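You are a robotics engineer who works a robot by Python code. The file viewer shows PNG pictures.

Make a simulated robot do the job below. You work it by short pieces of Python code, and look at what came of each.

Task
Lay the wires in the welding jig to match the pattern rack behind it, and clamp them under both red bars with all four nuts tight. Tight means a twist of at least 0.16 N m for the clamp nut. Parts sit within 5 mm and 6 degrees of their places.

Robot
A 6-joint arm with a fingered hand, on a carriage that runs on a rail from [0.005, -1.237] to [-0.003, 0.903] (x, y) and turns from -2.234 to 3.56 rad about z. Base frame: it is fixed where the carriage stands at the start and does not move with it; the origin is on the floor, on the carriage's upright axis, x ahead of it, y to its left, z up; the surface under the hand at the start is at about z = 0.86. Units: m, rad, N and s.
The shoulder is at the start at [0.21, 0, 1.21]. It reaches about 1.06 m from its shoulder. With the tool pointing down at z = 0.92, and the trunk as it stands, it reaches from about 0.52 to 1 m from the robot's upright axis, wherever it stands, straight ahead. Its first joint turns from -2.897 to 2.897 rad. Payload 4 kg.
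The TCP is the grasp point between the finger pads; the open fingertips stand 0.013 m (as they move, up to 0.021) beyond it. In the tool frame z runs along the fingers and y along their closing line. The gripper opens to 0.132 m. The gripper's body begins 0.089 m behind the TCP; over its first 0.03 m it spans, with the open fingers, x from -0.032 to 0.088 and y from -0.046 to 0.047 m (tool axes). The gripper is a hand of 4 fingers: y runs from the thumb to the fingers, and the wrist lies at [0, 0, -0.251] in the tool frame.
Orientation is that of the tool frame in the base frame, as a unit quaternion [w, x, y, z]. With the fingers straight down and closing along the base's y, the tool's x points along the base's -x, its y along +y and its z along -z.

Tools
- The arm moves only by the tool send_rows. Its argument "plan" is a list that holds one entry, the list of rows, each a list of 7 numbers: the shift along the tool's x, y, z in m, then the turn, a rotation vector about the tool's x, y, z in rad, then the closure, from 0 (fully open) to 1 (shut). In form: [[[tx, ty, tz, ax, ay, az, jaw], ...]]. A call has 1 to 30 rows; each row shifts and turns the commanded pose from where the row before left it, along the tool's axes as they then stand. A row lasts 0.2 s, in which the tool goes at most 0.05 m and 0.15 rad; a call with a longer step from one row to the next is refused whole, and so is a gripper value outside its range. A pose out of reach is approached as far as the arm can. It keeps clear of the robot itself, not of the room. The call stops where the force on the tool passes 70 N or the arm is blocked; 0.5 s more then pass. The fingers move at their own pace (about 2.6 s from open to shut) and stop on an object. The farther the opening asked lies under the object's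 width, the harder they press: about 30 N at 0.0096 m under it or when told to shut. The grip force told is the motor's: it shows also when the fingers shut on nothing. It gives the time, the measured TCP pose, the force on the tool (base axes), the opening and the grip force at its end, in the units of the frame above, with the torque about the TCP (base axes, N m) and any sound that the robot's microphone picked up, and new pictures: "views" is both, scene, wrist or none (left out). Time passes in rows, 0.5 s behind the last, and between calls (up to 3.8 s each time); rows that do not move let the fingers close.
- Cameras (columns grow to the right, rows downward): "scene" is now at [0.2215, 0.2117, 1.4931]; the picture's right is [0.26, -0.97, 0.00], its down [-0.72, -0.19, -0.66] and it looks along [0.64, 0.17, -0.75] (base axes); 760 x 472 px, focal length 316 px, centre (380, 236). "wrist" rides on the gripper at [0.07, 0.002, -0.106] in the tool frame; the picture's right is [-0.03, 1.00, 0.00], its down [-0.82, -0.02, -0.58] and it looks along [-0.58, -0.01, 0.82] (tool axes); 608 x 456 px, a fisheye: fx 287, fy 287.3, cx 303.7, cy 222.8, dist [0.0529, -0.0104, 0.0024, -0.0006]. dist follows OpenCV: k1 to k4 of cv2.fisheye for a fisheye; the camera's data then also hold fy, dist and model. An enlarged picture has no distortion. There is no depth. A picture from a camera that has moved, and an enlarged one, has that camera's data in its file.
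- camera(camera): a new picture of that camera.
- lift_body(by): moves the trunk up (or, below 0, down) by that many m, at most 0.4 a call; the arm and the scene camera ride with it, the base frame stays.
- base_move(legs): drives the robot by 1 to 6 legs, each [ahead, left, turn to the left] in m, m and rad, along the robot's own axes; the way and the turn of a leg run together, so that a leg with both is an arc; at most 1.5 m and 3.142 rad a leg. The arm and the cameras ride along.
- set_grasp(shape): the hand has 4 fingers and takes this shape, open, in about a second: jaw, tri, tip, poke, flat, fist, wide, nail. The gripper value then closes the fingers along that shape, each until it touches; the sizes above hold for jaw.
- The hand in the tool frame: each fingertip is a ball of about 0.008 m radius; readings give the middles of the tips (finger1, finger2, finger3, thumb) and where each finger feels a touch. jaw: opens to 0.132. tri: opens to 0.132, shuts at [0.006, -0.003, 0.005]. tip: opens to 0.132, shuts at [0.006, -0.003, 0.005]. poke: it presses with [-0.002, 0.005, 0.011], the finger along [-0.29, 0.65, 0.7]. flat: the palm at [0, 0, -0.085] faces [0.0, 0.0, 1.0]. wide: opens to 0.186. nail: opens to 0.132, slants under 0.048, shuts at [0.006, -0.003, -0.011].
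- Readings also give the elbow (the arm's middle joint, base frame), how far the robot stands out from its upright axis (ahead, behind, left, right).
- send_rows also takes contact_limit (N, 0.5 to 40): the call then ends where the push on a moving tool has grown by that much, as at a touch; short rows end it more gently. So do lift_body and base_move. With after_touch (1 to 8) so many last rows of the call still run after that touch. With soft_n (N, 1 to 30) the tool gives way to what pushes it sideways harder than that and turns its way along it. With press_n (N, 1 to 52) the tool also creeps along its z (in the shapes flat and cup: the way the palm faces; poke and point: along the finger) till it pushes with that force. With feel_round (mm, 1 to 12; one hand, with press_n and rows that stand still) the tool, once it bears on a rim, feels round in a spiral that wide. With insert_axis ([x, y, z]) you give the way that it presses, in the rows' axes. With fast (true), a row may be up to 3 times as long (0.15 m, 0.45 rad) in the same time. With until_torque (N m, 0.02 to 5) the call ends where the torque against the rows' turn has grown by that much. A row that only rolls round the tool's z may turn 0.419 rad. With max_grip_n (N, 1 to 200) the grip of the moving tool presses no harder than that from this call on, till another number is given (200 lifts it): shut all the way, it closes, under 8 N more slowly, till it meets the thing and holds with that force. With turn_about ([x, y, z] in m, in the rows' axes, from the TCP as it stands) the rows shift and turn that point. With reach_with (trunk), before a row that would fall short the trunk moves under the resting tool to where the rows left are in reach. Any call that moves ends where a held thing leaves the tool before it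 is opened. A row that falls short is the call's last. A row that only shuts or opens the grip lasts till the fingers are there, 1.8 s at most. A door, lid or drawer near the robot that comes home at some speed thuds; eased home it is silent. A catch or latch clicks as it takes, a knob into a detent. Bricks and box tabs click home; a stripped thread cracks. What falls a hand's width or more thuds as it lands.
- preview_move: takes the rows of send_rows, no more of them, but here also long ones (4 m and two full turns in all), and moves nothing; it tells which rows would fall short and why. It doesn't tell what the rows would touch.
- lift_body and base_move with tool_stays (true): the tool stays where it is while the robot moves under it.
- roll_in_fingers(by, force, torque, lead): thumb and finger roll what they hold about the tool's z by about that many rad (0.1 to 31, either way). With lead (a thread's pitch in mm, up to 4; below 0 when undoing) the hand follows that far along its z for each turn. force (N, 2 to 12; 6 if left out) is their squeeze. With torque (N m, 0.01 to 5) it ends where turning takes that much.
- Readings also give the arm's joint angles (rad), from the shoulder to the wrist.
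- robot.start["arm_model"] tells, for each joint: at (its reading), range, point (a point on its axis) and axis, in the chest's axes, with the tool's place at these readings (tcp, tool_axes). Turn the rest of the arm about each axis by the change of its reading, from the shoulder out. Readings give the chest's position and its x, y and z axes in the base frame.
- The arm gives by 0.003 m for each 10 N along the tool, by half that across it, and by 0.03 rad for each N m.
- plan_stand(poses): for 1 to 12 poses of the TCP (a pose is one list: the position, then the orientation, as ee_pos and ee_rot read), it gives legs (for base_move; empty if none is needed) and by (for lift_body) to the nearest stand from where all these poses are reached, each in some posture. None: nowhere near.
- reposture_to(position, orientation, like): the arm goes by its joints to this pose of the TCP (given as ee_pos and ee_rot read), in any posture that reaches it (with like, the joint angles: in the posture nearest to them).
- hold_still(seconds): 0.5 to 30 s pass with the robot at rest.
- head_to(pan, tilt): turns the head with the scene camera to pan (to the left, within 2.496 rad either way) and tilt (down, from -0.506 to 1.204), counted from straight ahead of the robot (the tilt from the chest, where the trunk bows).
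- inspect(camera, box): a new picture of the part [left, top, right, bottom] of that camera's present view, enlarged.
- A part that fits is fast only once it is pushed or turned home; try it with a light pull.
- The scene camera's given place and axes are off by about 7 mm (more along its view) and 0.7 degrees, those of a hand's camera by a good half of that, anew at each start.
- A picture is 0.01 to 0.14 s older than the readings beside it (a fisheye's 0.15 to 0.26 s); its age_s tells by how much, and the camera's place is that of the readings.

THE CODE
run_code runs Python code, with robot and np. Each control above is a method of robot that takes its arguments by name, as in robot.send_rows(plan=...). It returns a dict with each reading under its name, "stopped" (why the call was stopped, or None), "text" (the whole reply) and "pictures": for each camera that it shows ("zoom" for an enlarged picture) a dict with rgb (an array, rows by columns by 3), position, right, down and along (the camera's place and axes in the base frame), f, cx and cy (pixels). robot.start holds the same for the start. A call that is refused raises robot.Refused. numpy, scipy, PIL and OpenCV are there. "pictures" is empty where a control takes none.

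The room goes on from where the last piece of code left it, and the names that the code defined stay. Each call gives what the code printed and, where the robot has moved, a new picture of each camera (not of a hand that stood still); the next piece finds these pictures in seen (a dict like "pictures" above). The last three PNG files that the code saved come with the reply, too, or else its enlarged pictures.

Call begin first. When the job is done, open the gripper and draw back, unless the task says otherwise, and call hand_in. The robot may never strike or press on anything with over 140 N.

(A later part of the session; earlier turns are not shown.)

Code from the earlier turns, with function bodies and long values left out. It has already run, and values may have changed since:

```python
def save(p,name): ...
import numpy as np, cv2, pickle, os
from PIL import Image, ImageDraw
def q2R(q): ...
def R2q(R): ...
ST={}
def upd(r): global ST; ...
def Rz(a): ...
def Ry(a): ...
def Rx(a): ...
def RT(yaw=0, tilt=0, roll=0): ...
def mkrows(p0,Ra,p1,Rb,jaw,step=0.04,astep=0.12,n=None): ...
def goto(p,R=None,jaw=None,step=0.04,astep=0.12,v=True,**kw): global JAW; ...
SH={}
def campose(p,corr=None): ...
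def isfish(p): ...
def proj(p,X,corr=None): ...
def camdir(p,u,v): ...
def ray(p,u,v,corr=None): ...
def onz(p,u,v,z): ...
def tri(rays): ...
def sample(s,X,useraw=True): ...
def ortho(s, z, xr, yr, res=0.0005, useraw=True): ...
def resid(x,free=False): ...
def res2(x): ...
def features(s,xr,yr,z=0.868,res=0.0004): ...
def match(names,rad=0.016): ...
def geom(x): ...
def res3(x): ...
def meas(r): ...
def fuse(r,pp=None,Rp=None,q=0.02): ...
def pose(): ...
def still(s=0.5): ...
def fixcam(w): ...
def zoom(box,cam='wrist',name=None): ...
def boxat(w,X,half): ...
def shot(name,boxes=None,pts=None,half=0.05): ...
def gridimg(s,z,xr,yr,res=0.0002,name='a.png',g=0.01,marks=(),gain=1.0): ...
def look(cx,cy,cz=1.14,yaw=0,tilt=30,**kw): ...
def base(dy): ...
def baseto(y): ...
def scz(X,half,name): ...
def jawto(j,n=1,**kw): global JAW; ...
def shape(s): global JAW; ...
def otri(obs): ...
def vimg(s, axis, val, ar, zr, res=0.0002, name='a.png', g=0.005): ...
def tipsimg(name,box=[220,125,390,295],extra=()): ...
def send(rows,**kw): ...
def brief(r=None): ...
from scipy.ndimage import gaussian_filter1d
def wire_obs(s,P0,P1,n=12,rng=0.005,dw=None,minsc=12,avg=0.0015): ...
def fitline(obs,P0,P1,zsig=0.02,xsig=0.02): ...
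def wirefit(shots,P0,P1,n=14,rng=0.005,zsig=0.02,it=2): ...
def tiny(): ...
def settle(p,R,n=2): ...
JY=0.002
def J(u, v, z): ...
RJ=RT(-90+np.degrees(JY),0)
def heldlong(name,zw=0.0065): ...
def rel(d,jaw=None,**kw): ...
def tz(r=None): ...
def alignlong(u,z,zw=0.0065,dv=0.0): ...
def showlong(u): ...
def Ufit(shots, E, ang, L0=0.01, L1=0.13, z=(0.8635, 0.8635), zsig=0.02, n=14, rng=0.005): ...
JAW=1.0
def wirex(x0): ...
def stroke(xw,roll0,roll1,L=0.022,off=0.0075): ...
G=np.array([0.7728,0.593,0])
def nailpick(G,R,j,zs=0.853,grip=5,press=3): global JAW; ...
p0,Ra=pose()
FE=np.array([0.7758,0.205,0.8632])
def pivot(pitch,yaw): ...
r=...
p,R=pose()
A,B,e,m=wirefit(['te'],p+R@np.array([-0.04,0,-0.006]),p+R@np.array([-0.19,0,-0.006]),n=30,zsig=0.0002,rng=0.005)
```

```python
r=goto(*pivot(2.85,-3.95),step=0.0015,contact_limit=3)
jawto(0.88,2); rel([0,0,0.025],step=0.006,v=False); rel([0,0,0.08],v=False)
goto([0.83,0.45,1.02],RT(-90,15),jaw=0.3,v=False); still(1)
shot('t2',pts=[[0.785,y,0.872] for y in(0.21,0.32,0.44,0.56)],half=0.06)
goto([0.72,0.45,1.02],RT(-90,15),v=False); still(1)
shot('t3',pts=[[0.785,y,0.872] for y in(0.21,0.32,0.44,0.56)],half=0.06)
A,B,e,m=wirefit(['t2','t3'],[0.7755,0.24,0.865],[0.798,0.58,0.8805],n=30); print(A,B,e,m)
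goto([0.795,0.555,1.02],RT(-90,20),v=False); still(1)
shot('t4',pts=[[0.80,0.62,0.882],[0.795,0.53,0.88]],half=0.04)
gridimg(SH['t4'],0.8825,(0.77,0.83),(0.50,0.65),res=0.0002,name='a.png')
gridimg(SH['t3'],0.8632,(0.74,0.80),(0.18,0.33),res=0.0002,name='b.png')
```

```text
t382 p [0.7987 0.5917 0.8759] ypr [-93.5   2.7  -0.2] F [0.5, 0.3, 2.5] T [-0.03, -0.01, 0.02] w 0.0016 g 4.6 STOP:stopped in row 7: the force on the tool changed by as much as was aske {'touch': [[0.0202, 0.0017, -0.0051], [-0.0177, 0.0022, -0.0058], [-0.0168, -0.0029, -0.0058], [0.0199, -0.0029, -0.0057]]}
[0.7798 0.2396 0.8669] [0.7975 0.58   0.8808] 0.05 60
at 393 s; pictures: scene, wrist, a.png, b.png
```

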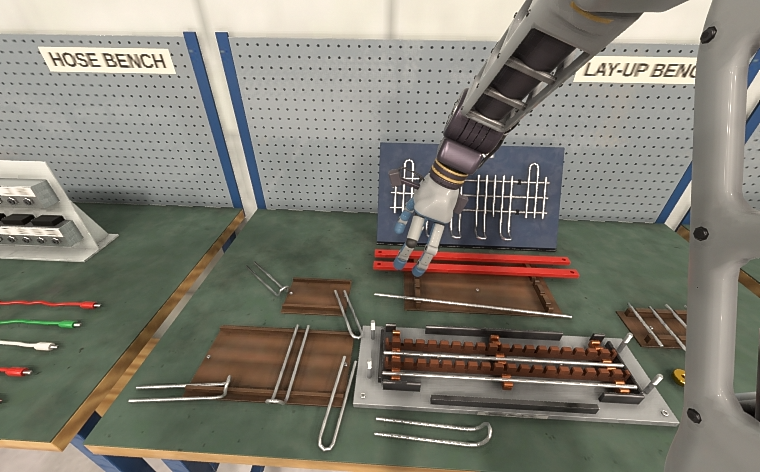

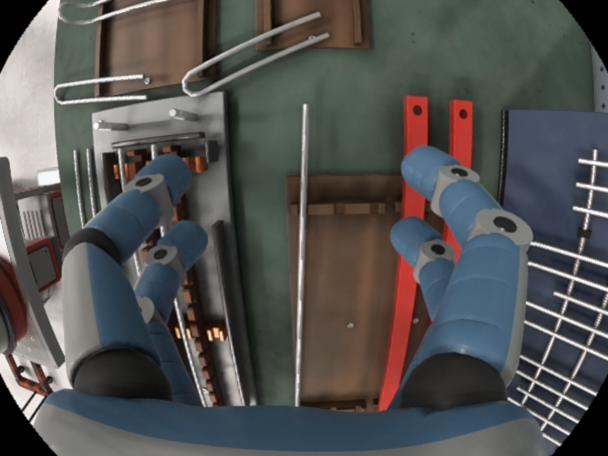

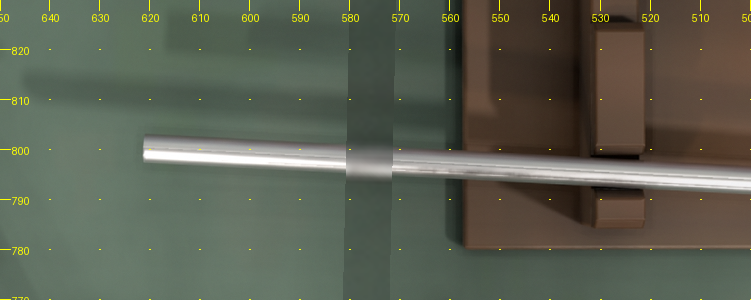

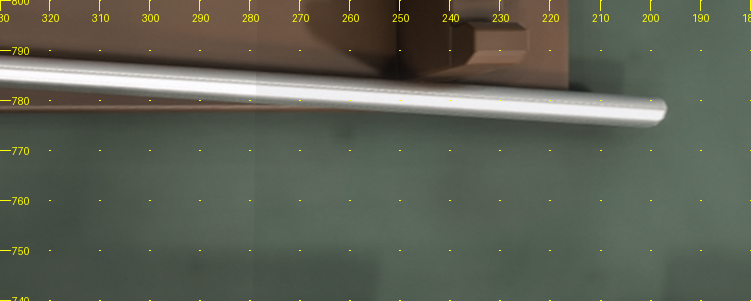

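```python
W=np.array([0.7888,0.4122,0.8736]); R=RT(-92.98,2.3); P=W-R@np.array([0,0,-0.0072])
goto(P+[0,0,0.08],R,jaw=0.87,v=False); jawto(0.87,2); goto(P+[0,0,0.03],R,step=0.015,v=False); settle(P+[0,0,0.025],R,1)
r=goto(P,R,step=0.003,contact_limit=3)
if not r['stopped']:
    r=jawto(1.0,5,max_grip_n=5); brief(r)
    r=goto(P+[0,0,0.016],R,step=0.004)
    if not r['stopped']: r=goto([0.775,0.40,0.94],RJ,step=0.008,astep=0.01)
    brief(still(1.0))
```

```text
t400 p [0.7888 0.4127 0.8665] ypr [-93.    2.2   0.1] F [0.2, -1.0, 0.3] T [-0.02, 0.0, -0.04] w 0.0175 g 0.0  
t402 p [0.7888 0.4127 0.8665] ypr [-93.    2.2   0.1] F [0.0, -0.7, 1.3] T [0.04, 0.0, -0.06] w 0.0023 g 5.0  {'mean force': [-0.19, -0.03, 1.02], 'touch': [[0.0191, 0.0022, -0.0074], [-0.018, 0.0017, -0.0062], [-0.0197, -0.0024, -0.007], [0.0185, -0.0029, -0.0086]]}
t403 p [0.7889 0.4126 0.8825] ypr [-92.9   2.3   0. ] F [0.7, -0.3, -0.9] T [0.02, 0.0, -0.01] w 0.0025 g 5.1  {'touch': [[0.0184, 0.0021, -0.0045], [-0.0187, 0.0016, -0.0059], [-0.017, -0.0028, -0.0061], [0.0188, -0.0025, -0.0058]]}
t405 p [0.7749 0.3999 0.9401] ypr [-89.9   0.   -0. ] F [0.2, 0.2, -0.6] T [0.01, -0.01, -0.01] w 0.0025 g 4.8  {'touch': [[0.0186, 0.0023, -0.0049], [-0.0191, 0.0015, -0.0058], [-0.0173, -0.0023, -0.0062], [0.0192, -0.0034, -0.0062]]}
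t406 p [0.7749 0.3999 0.9401] ypr [-89.9   0.   -0. ] F [-0.1, 0.0, -1.7] T [-0.01, -0.01, -0.01] w 0.0025 g 4.8  {'mean force': [0.12, -0.09, -0.99], 'touch': [[0.0183, 0.0021, -0.005], [-0.0191, 0.0013, -0.0055], [-0.0172, -0.0036, -0.0055], [0.02, -0.0032, -0.0062]]}
at 406 s; pictures: scene, wrist
```

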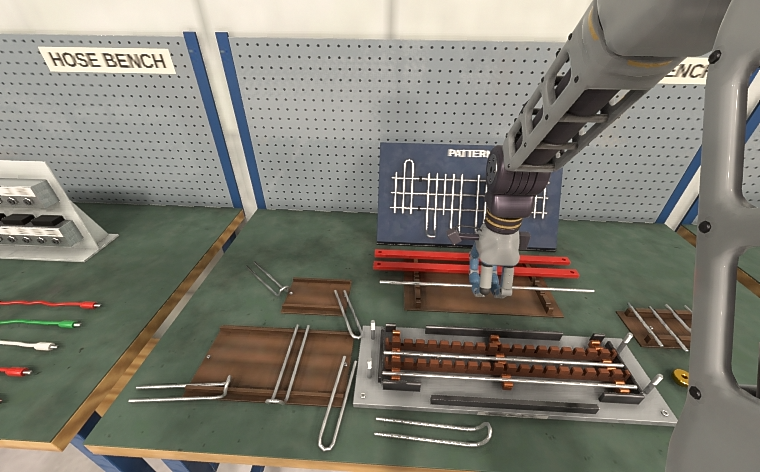

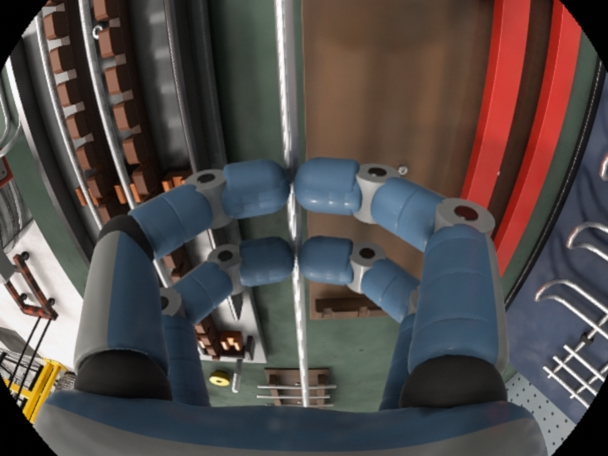

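```python
goto(J(0.0395,0.0005,0.94),RJ,step=0.01,v=False)
goto(J(0.0395,0.0005,0.912),RJ,step=0.004,contact_limit=3,v=False)
alignlong(0.0395,0.900,zw=-0.005,dv=0.0005)
def showlong(u,zw):
    C,t=heldlong('w',zw)
    x0=J(u,0,0)[0]
    gridimg(SH['w'],0.886,(x0-0.03,x0+0.03),(0.14,0.47),res=0.00025,name='a.png',marks=[J(u,v,0.886) for v in(0,-0.194)]+[C-t*0.209,C+t*0.07])
    a=scz(J(u,0.19,0.90),0.04,None); b=scz(J(u,-0.19,0.90),0.04,None); Image.fromarray(np.hstack([a['rgb'],b['rgb']])).save('b.png')
showlong(0.0395,-0.005)
```

```text
tool [ 0.075  -0.0015 -0.005 ] [-0.2     0.0018 -0.005 ] 0.12 34
ends in base [0.6897 0.5945 0.9174] [0.6926 0.3855 0.9174] [0.6955 0.1765 0.9174]
dyaw -0.6835111796818093
t412 p [0.6935 0.3854 0.9   ] ypr [-90.5   0.   -0. ] F [0.4, -0.5, -0.7] T [0.0, 0.0, 0.0] w 0.0017 g 5.4  {'touch': [[0.0143, 0.0018, -0.004], [-0.0179, 0.0021, -0.0055], [-0.0157, -0.0021, -0.0057], [0.0218, -0.004, -0.0043]]}
tool [ 0.075  -0.0019 -0.005 ] [-0.2     0.0027 -0.005 ] 0.01 34
ends in base [0.6914 0.5944 0.9051] [0.6929 0.3854 0.905 ] [0.6944 0.1764 0.905 ]
at 412 s; pictures: scene, wrist, a.png, b.png
```

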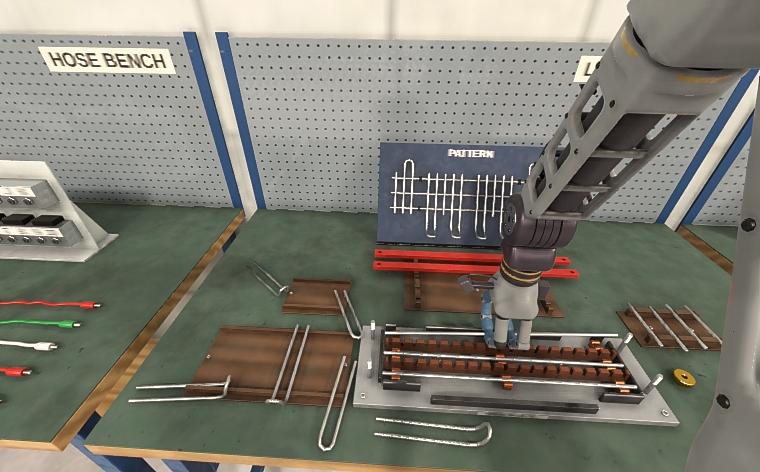

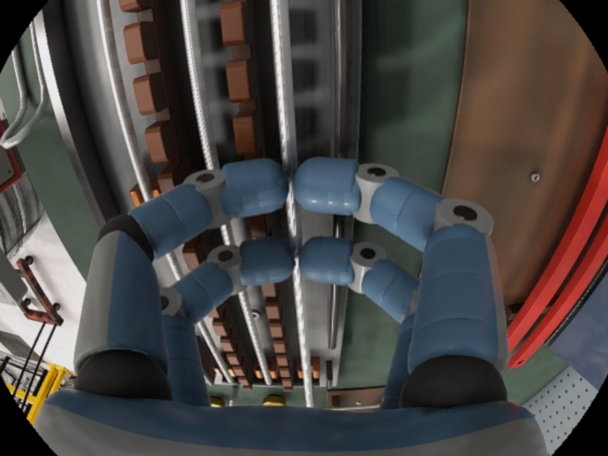

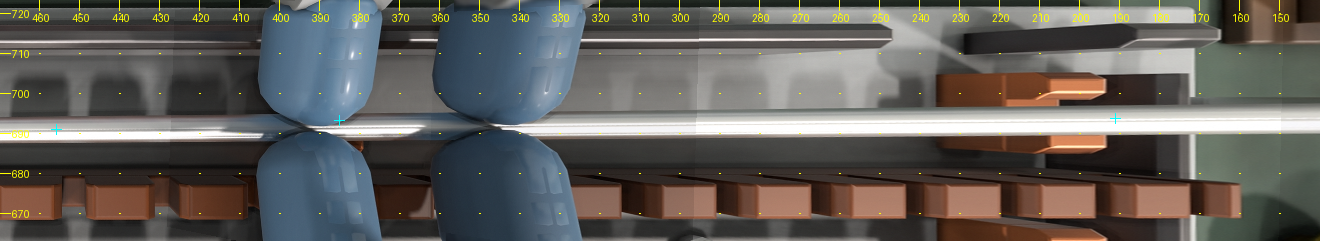

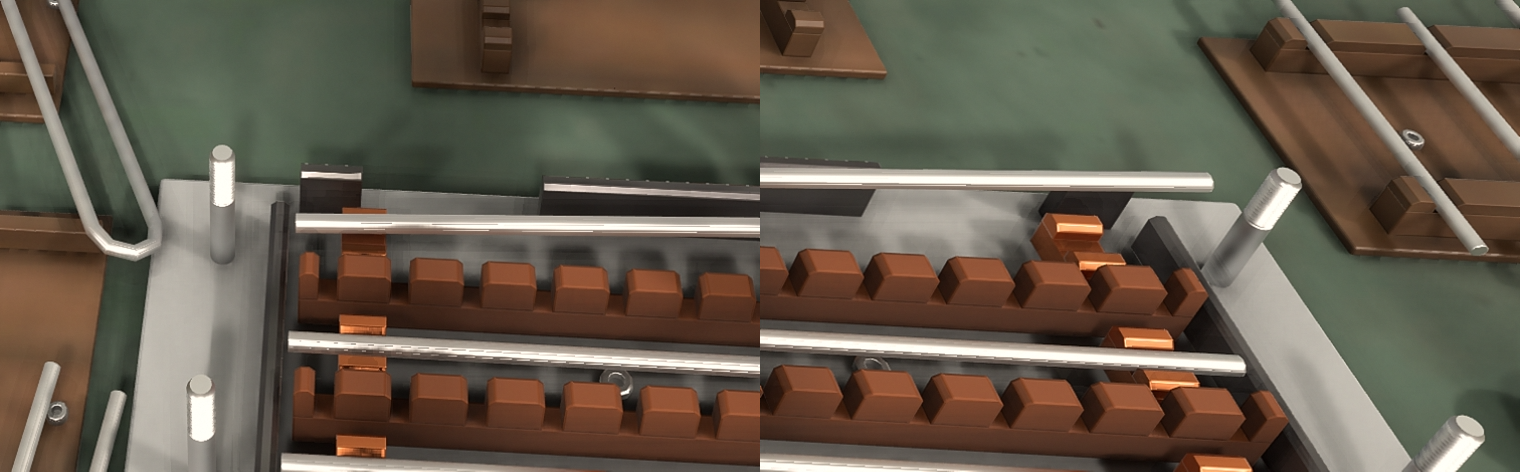

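```python
p,R=pose(); goto(p+[0.0018,0.001,-0.0045],Rx(np.radians(2.0))@Rz(np.radians(-0.45))@R,step=0.003,astep=0.02,contact_limit=3)
showlong(0.0395,-0.005)
```

```text
t413 p [0.6954 0.3863 0.8956] ypr [-91.    2.   -0.1] F [-0.3, 0.1, -0.7] T [0.0, 0.04, 0.01] w 0.002 g 4.9  {'touch': [[0.0135, 0.002, -0.0042], [-0.0193, 0.0014, -0.0058], [-0.0152, -0.0028, -0.0046], [0.0222, -0.0039, -0.0036]]}
tool [ 0.075  -0.0017 -0.005 ] [-0.2     0.0029 -0.005 ] 0.1 34
ends in base [0.6952 0.595  0.9078] [0.695  0.3862 0.9006] [0.6949 0.1773 0.8933]
at 413 s; pictures: scene, wrist, a.png, b.png
```

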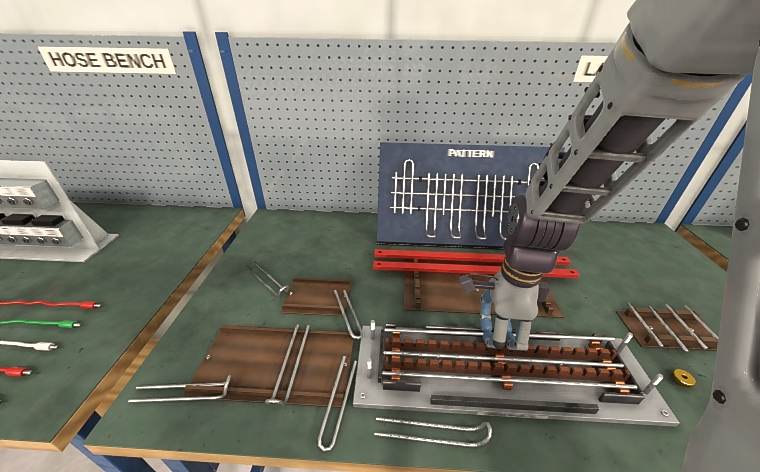

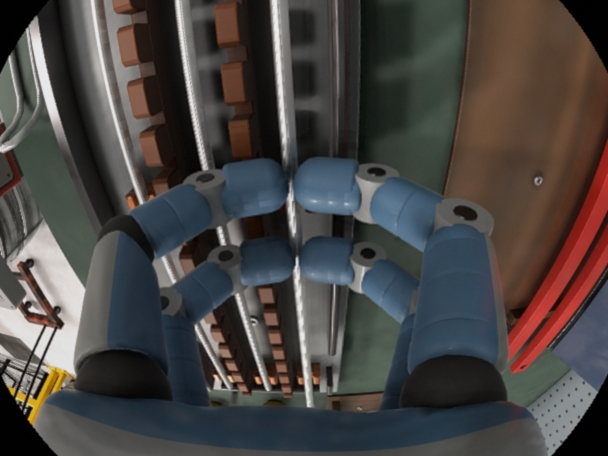

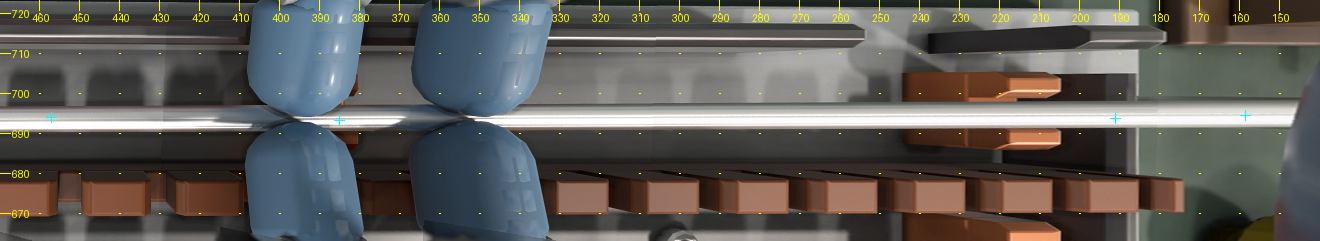

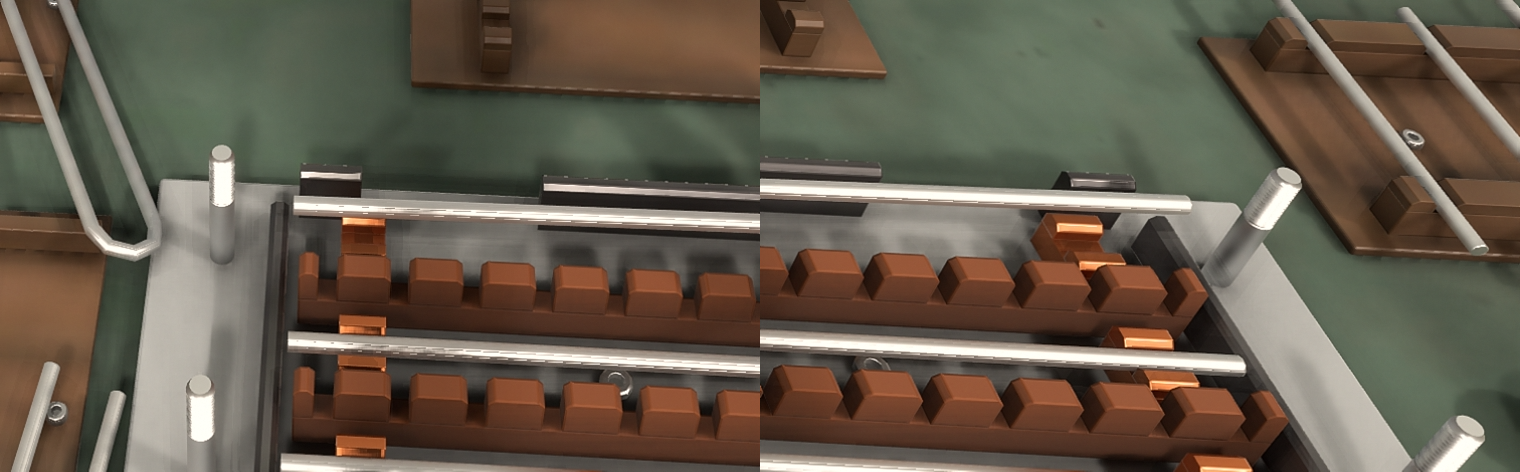

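```python
print(ST['ee_rot'],ST['ee_pos'],ST['joint angles'])
r=jawto(0.92,3); brief(r); print(ST['ee_rot'],ST['ee_pos'])
rel([0,0,0.03],step=0.005,v=False)
rel([0,0,0.08],jaw=0.3,v=False)
u=0.02
a=scz(J(u,0.19,0.90),0.04,None); b=scz(J(u,-0.19,0.90),0.04,None); Image.fromarray(np.hstack([a['rgb'],b['rgb']])).save('b.png')
```

```text
[-0.014, 0.713, 0.701, 0.01] [0.6956, 0.3861, 0.8956] [0.047, 0.412, 0.0, 2.248, 0.066, 0.487, -0.082]
t414 p [0.6954 0.3863 0.8956] ypr [-91.    2.   -0.1] F [0.0, -0.1, 0.2] T [-0.02, -0.01, -0.02] w 0.0094 g 0.0  {'mean force': [-0.17, 0.02, -0.09]}
[-0.013, 0.713, 0.701, 0.01] [0.6956, 0.3862, 0.8959]
at 417 s; pictures: scene, wrist, b.png
```

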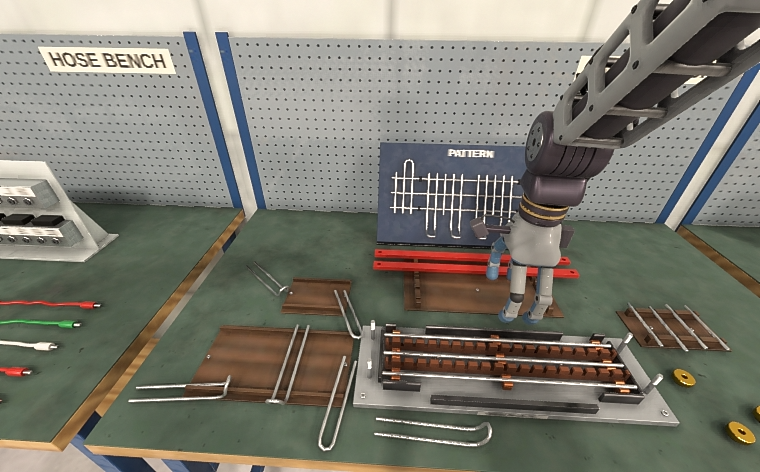

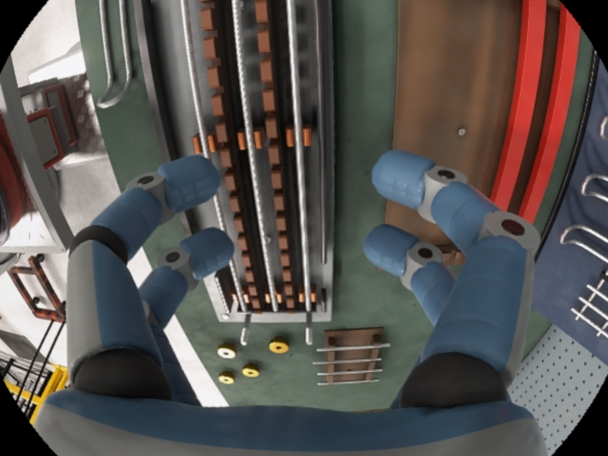

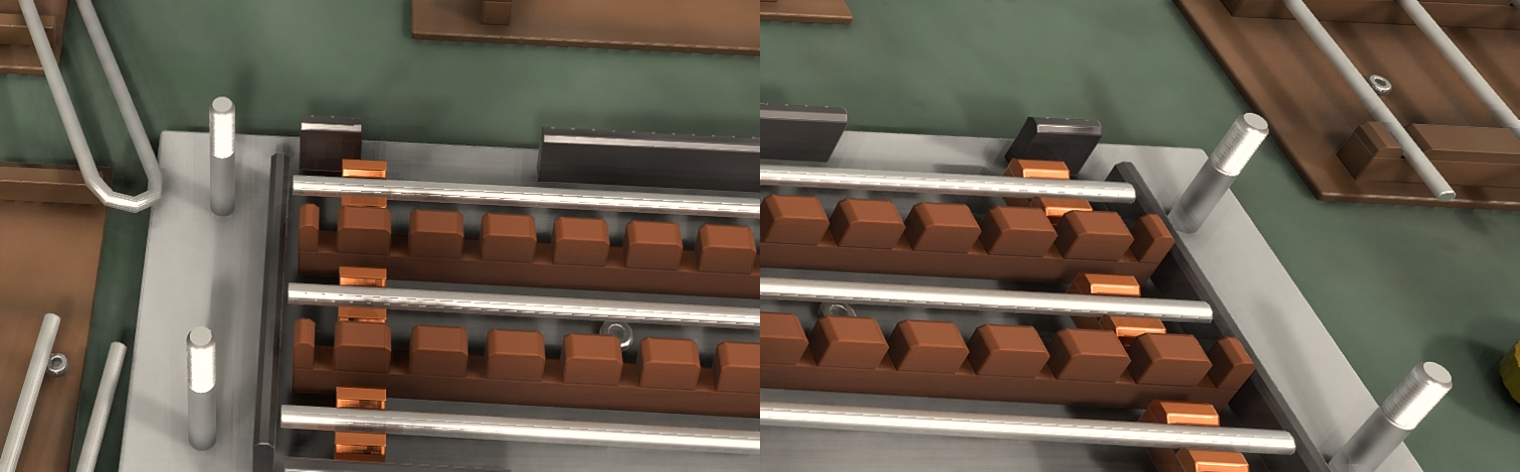

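```python
_shot=shot
def shot(name,boxes=None,pts=None,half=0.05):
    still(0.5); return _shot(name,boxes,pts,half)
shape('jaw')
goto([0.68,0.39,1.03],RT(0,0),v=False)
baseto(0.22)
goto([0.765,0.012,1.0],RT(0,15),v=False); settle([0.765,0.012,1.0],RT(0,15),2)
shot('s1',pts=[[0.76,0.05,0.878],[0.76,-0.03,0.878]],half=0.075)
SW=[]
for yy,x0 in((0.072,0.76),(0.032,0.7515),(-0.008,0.76),(-0.0478,0.76)):
    A,B,e,m=wirefit(['s1','sw','rR2'],[x0-0.05,yy,0.878],[x0+0.05,yy,0.878],n=20); print(A,B,e,m); SW.append((A,B))
gridimg(SH['s1'],0.8782,(0.685,0.825),(-0.07,0.10),res=0.0002,name='a.png')
```

```text
t423 p [0.6798 0.2154 1.03  ] ypr [0.1 0.1 0.3] F [0.2, -0.1, 0.3] T [0.01, -0.01, -0.02] w 0.1311 g 0.0  
[-0.0032, 0.2194, 0.009]
[0.71   0.0715 0.877 ] [0.81   0.0718 0.8772] 0.29 60
[0.7015 0.0319 0.877 ] [0.8015 0.0316 0.8769] 0.28 59
[ 0.71   -0.0084  0.8772] [ 0.81   -0.0082  0.8771] 0.19 58
[ 0.7099 -0.0489  0.8757] [ 0.81   -0.048   0.8777] 0.13 47
at 428 s; pictures: scene, wrist, a.png
```

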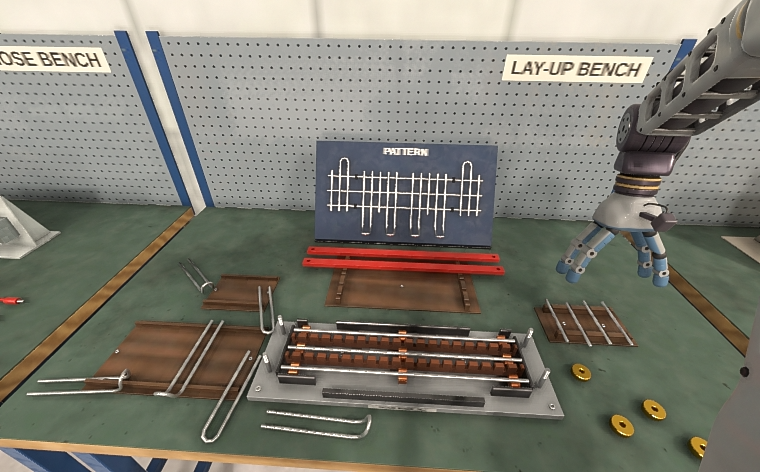

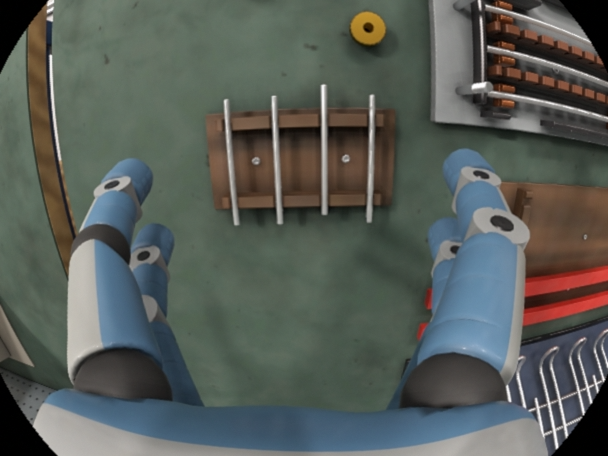

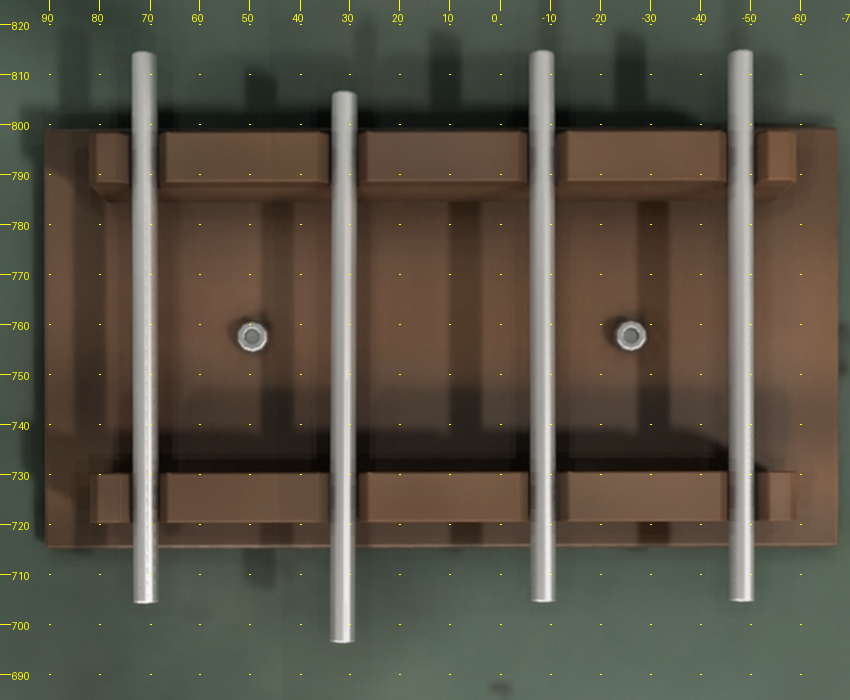

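```python
def touchz():
    t=ST.get('touch')
    if not t or any(a is None for a in t): return None
    return np.array(t)*1000
def pickshort(y,x=0.7594,z=0.8835):
    R=RT(0,0); P=np.array([x,y,z])
    goto(P+[0,0,0.06],R,jaw=0.9,v=False); jawto(0.9,3); settle(P+[0,0,0.018],R,2)
    r=goto(P,R,step=0.003,contact_limit=3)
    if r['stopped']: return False
    r=jawto(1.0,4,max_grip_n=6); print(r['gripper_width'],tz())
    if touchz() is None: return False
    r=goto(P+[0,0,0.005],R,step=0.002,v=False); print(tz())
    r=still(3); print(r['gripper_width'],tz())
    return touchz() is not None
print(pickshort(0.0715)); tipsimg('a.png')
```

```text
t435 p [0.7596 0.0714 0.8836] ypr [-0.  0.  0.] F [0.3, 0.1, -0.3] T [0.02, -0.01, -0.03] w 0.0142 g 0.1  
0.0027 [[17.7, 1.9, 6.1], [-18.2, 2.0, 5.3], [-17.3, -3.1, 6.0], [18.4, -3.4, 5.6]]
[[17.7, 2.5, 5.8], [-17.5, 2.0, 5.7], [-17.6, -3.1, 6.6], [18.0, -2.8, 6.0]]
0.003 [[18.1, 2.1, 6.3], [-17.9, 0.7, 6.0], [-18.1, -2.7, 6.1], [18.4, -2.8, 5.9]]
True
at 440 s; pictures: scene, wrist, a.png
```

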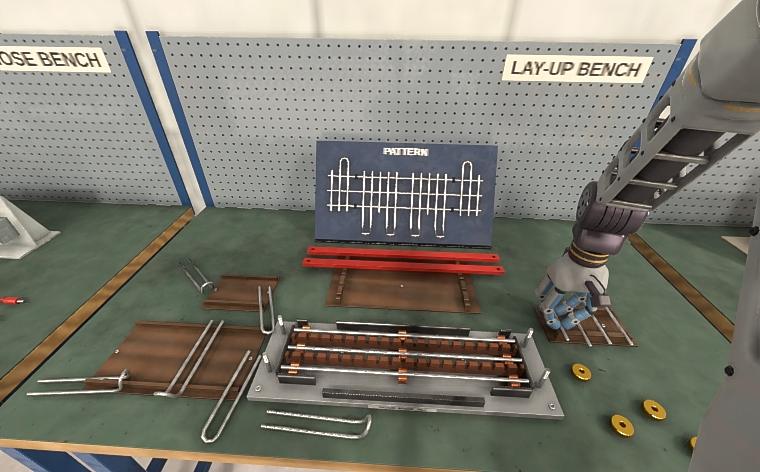

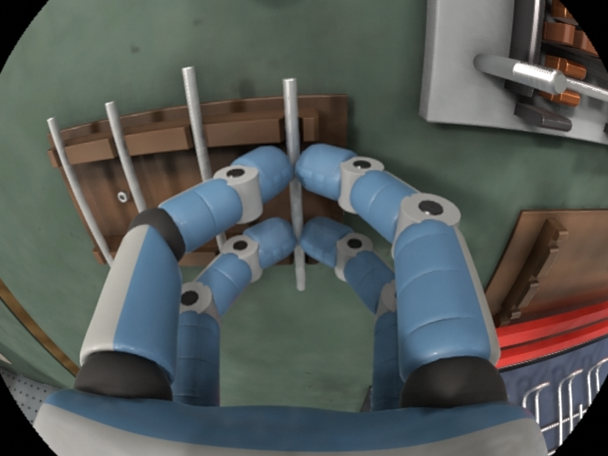

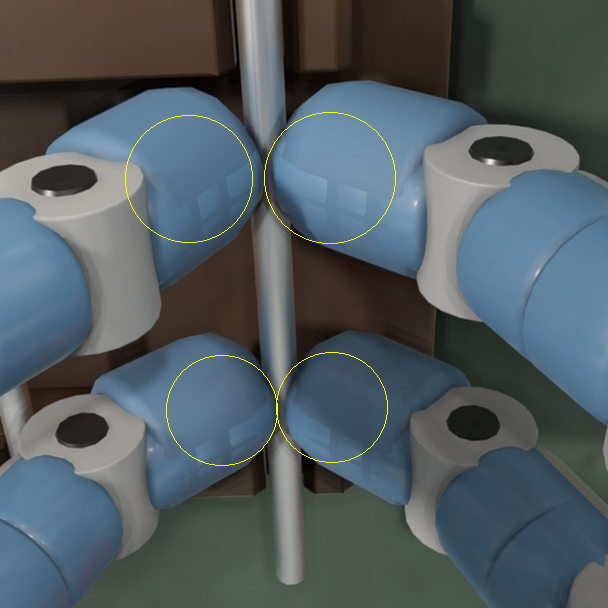

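```python
def endscan(s,P,t,rng=0.008):
    # find where the wire ends near P, going along t
    o=campose(s['raw'])[0]; v=np.cross(t,P-o); v/=np.linalg.norm(v)
    a=np.arange(-rng,rng,0.0001); b=np.linspace(-0.0015,0.0015,11)
    im,m=sample(s,P+a[None,:,None]*t+b[:,None,None]*v,useraw=False)
    pr=np.sqrt(im.astype(float)); g=np.linalg.norm(gaussian_filter1d(pr,2.0,axis=1,order=1),axis=2).mean(0)
    return P+t*a[np.argmax(g)]
def heldshort(xc=0.0,zw=0.0062):
    p,R=pose(); T=lambda a:p+R@np.array([xc+a,0,zw])
    s=shot('hs',pts=[T(0.04),T(-0.0),T(-0.045)],half=0.03)
    A,B,e,m=wirefit(['hs'],T(0.052),T(-0.052),n=30,zsig=0.0002)
    t=(B-A)/np.linalg.norm(B-A); C=(A+B)/2
    E1=endscan(s,C-t*0.055,-t,0.006); E2=endscan(s,C+t*0.056,t,0.006)
    print('tool',R.T@(E1-p),R.T@(E2-p),e,m,'len %.1f'%(np.linalg.norm(E2-E1)*1000)); return E1,E2,t
def slotv(k): return 0.198-0.022*k
R=RT(np.degrees(JY),0)
rel([0,0,0.06],step=0.01,v=False)
goto(J(0,slotv(18),0.95),R,step=0.015,v=False); print(tz())
goto(J(0,slotv(18),0.922),R,step=0.005,contact_limit=3,v=False); settle(J(0,slotv(18),0.92),R,1)
E1,E2,t=heldshort(); print(E1,E2)
y0=J(0,slotv(18),0)[1]
gridimg(SH['hs'],0.896,(0.575,0.73),(y0-0.04,y0+0.04),res=0.0002,name='a.png',marks=[E1,E2]+[J(u,slotv(18),0.896) for u in(-0.02,0.02)])
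```

```text
[[17.9, 2.9, 6.1], [-18.0, 2.6, 5.9], [-17.8, -2.6, 6.4], [17.5, -2.4, 6.2]]
tool [0.0556 0.0002 0.0062] [-0.0565  0.0007  0.0062] 0.02 23 len 112.1
[0.5986 0.1874 0.9143] [0.7107 0.1882 0.9143]
at 447 s; pictures: scene, wrist, a.png
```

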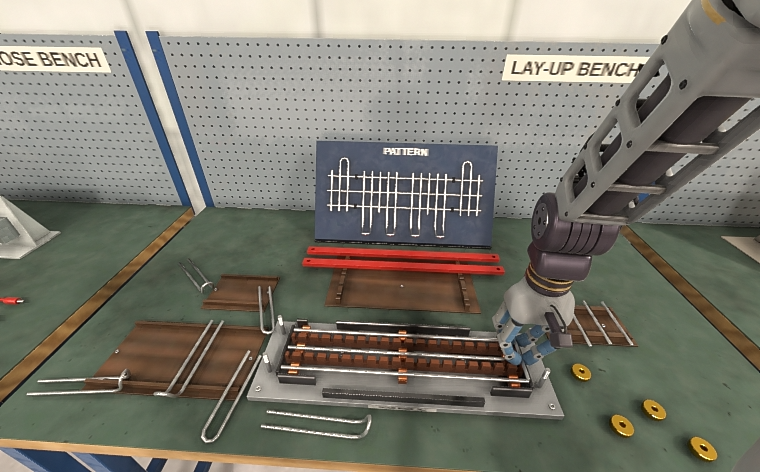

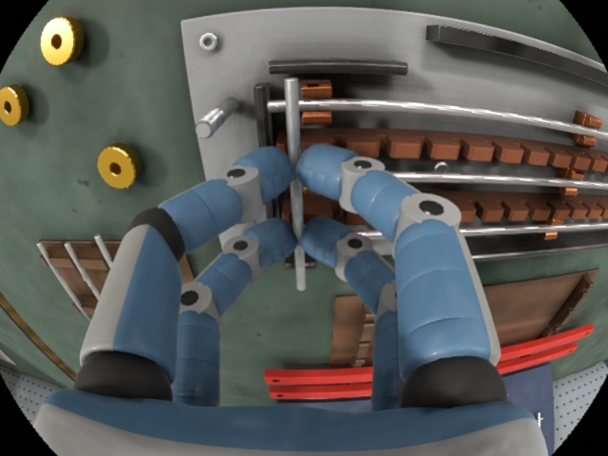

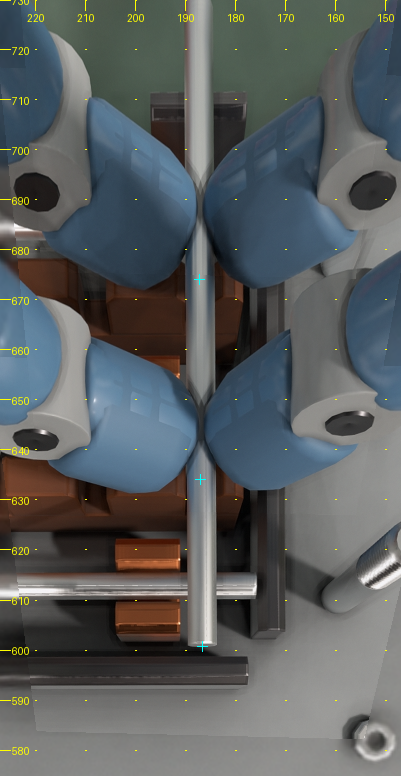

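```python
def placeshort(k,E1,t,z=0.9112):
    p,R=pose(); C=E1+t*0.055
    dyaw=JY-np.arctan2(t[1],t[0]); Cn=p+Rz(dyaw)@(C-p); T=J(0.0002,slotv(k),0)
    pn=p+np.array([T[0]-Cn[0],T[1]-Cn[1],0]); pn[2]=z+0.004
    goto(pn,Rz(dyaw)@R,step=0.003,v=False); pn[2]=z
    r=goto(pn,Rz(dyaw)@R,step=0.001,contact_limit=2.5)
    if touchz() is None: print('LOST'); return
    r=jawto(0.93,3); print(r['gripper_width'],tz())
    rel([0,0,0.02],step=0.005,v=False); rel([0,0,0.06],jaw=0.4,v=False)
def checkslot(k,name='a.png',w=0.04,xr=(0.575,0.73)):
    y0=J(0,slotv(k),0)[1]
    shot('ck',pts=[[x,y0,0.89] for x in np.arange(xr[0]+0.04,xr[1],0.08)],half=max(w,0.045)+0.008)
    return gridimg(SH['ck'],0.889,xr,(y0-w,y0+w),res=0.0002,name=name)
placeshort(18,E1,t); checkslot(18); _=scz(J(0,slotv(18),0.89),0.045,'b.png')
```

```text
t449 p [0.654  0.1886 0.9123] ypr [-0.3 -0.   0.2] F [0.4, 0.7, 0.4] T [-0.01, -0.02, -0.01] w 0.0035 g 5.7  {'touch': [[0.0174, 0.0033, 0.0065], [-0.0177, 0.0026, 0.0058], [-0.0177, -0.0016, 0.0064], [0.0177, -0.0014, 0.0054]]}
0.0091 None
at 454 s; pictures: scene, wrist, a.png, b.png
```

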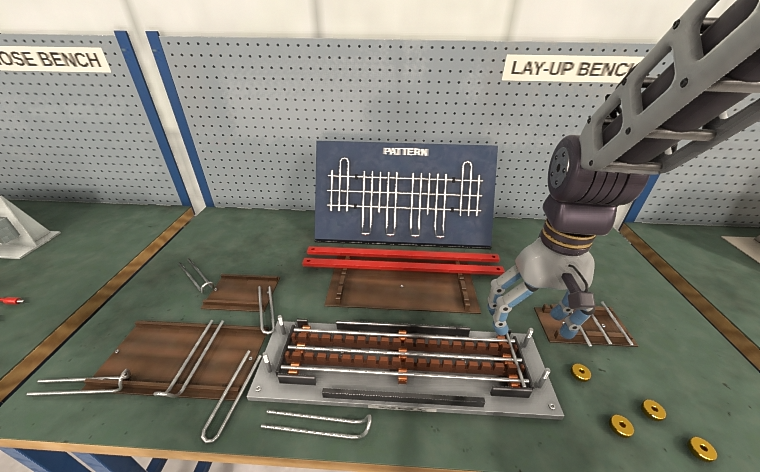

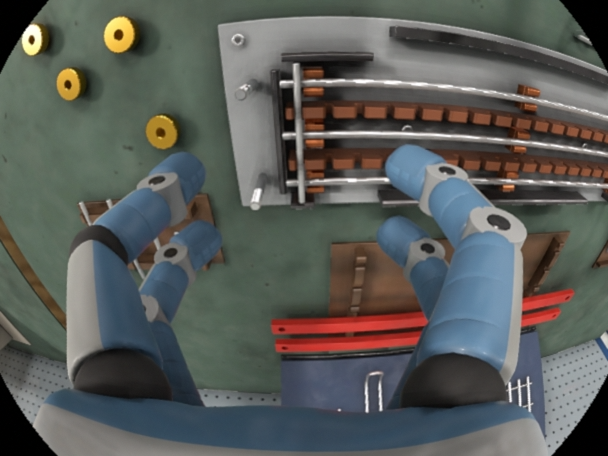

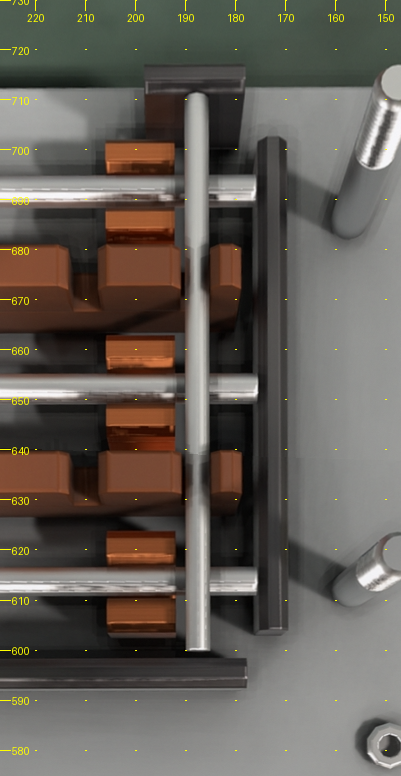

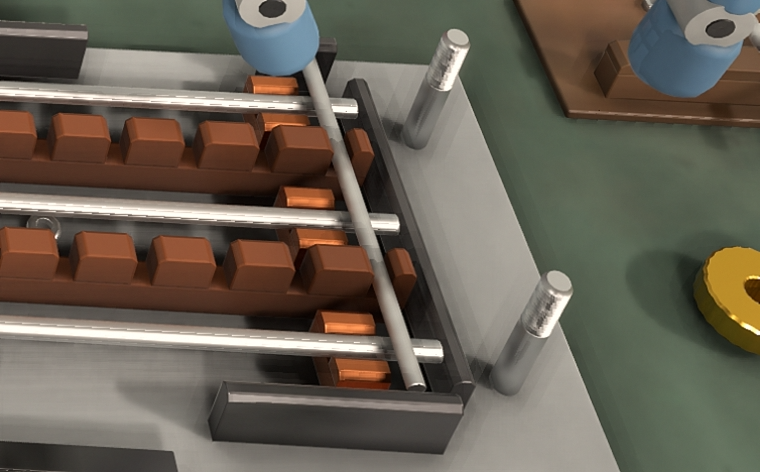

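```python
def doshort(y,k,xc=0.0,name='a.png'):
    goto([0.70,0.15,1.0],RT(0,0),v=False) if pose()[0][1]>0.3 else None
    if not pickshort(y): print('pick failed'); return False
    R=RT(np.degrees(JY),0)
    rel([0,0,0.06],step=0.01,v=False)
    r=goto(J(xc,slotv(k),0.95),R,step=0.015,v=False); print(tz())
    if r['stopped'] or touchz() is None: return False
    goto(J(xc,slotv(k),0.922),R,step=0.005,contact_limit=3,v=False); settle(J(xc,slotv(k),0.92),R,1)
    E1,E2,t=heldshort(xc); print(E1,E2)
    if not 0.109<np.linalg.norm(E2-E1)<0.115: print('check ends'); return False
    placeshort(k,E1,t); checkslot(k,name); return True
print(doshort(0.0317,12,0.008))
```

```text
t460 p [0.7593 0.0316 0.8833] ypr [-0.  -0.1  0. ] F [0.1, 0.3, 0.1] T [0.02, 0.03, 0.01] w 0.0128 g 0.1  
0.0001 None
pick failed
False
at 462 s; pictures: scene, wrist
```

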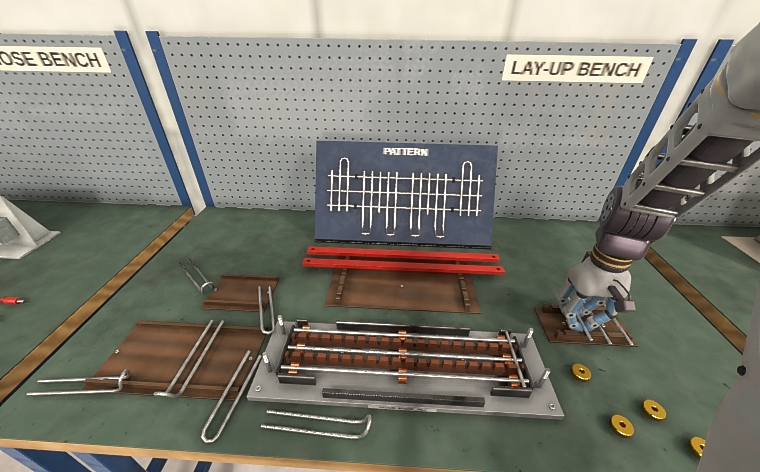

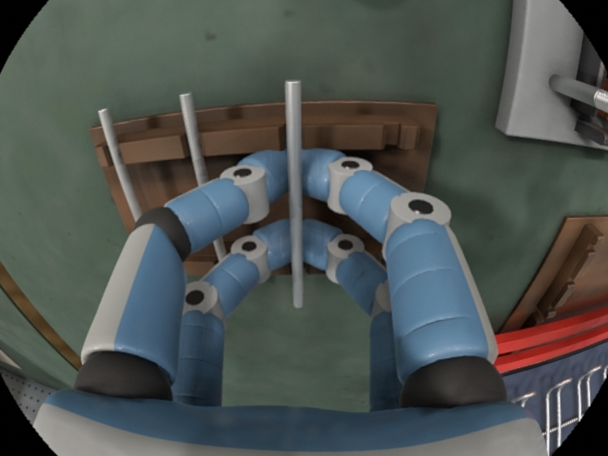

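```python
rel([0,0,-0.002],step=0.001,contact_limit=3)
jawto(0.9,3); rel([0,0,0.03],step=0.006,v=False); goto([0.765,0.012,0.98],RT(0,15),jaw=0.4,v=False)
shot('s1',pts=[[0.76,0.03,0.878],[0.76,-0.03,0.878]],half=0.075)
gridimg(SH['s1'],0.8775,(0.685,0.825),(-0.07,0.06),res=0.00025,name='a.png')
```

```text
t462 p [0.7594 0.0316 0.8814] ypr [-0.1 -0.1  0. ] F [-0.7, -0.4, -0.4] T [0.01, 0.03, -0.02] w 0.0001 g 6.1
at 468 s; pictures: scene, wrist, a.png
```

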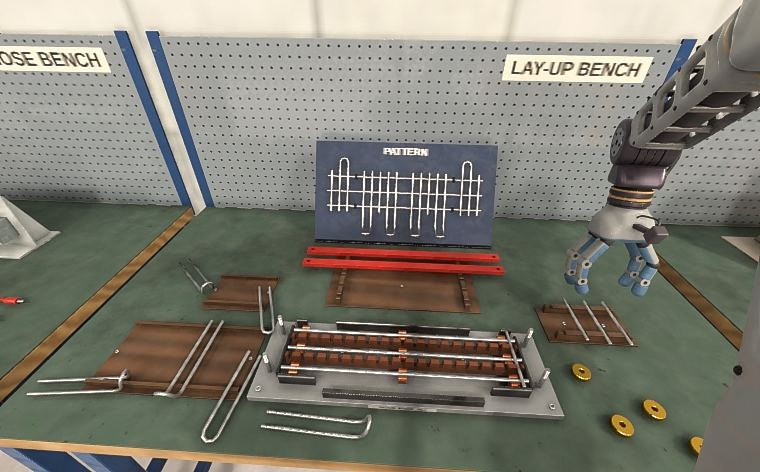

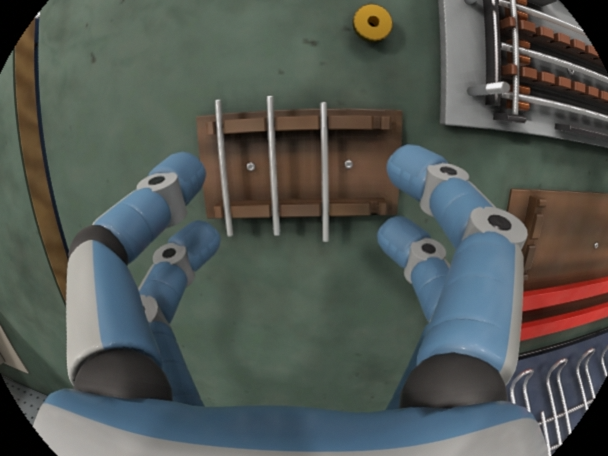

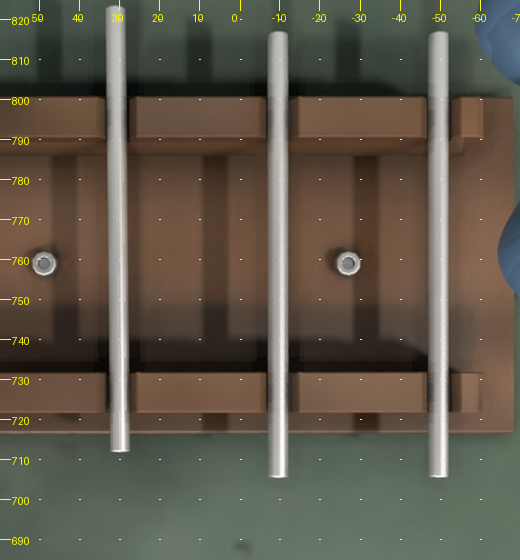

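```python
def pickshort(y,x=0.7594,z=0.8843,f=4):
    R=RT(0,0); P=np.array([x,y,z])
    goto(P+[0,0,0.06],R,jaw=0.9,v=False); jawto(0.9,3); settle(P+[0,0,0.018],R,2)
    r=goto(P,R,step=0.003,contact_limit=3)
    if r['stopped']: return False
    r=jawto(1.0,4,max_grip_n=f); print(r['gripper_width'],tz())
    if touchz() is None: return False
    r=goto(P+[0,0,0.004],R,step=0.002,v=False); print(tz())
    r=still(4); print(r['gripper_width'],tz())
    return touchz() is not None and touchz()[:,2].mean()<6.9
print(doshort(0.0317,12,-0.0063))
```

```text
t474 p [0.7595 0.0315 0.8842] ypr [ 0.  0. -0.] F [0.3, -0.2, 0.0] T [0.02, 0.0, -0.01] w 0.0127 g 0.0  
0.0017 [[17.3, 3.4, 4.6], [-17.8, 2.4, 4.0], [-17.1, -1.6, 3.9], [17.5, -2.3, 4.2]]
[[17.9, 2.6, 4.0], [-18.8, 2.9, 4.3], [-18.0, -1.6, 4.0], [18.1, -1.6, 3.6]]
0.0002 [[18.8, 2.7, 5.2], [-17.7, 3.4, 4.6], [-18.1, -2.7, 4.4], [19.3, -2.0, 5.5]]
[[18.3, 2.5, 4.0], [-18.7, 3.1, 4.7], [-18.0, -2.7, 5.9], [19.4, -2.8, 5.0]]
tool [0.0471 0.0002 0.0062] [-0.0676  0.0016  0.0062] 0.03 25 len 114.7
[0.6005 0.3191 0.914 ] [0.7152 0.3207 0.914 ]
t493 p [0.6457 0.3187 0.9105] ypr [-1.  -0.1 -0.3] F [0.4, -0.6, 1.1] T [0.03, 0.03, 0.02] w 0.0014 g 4.1 STOP:stopped in row 5: the force on the tool changed by as much as was aske {'touch': [[0.0183, 0.0035, 0.0039], [-0.0174, 0.003, 0.0042], [-0.0182, -0.0016, 0.004], [0.018, -0.0035, 0.0061]]}
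0.0093 None
True
at 498 s; pictures: scene, wrist, a.png
```

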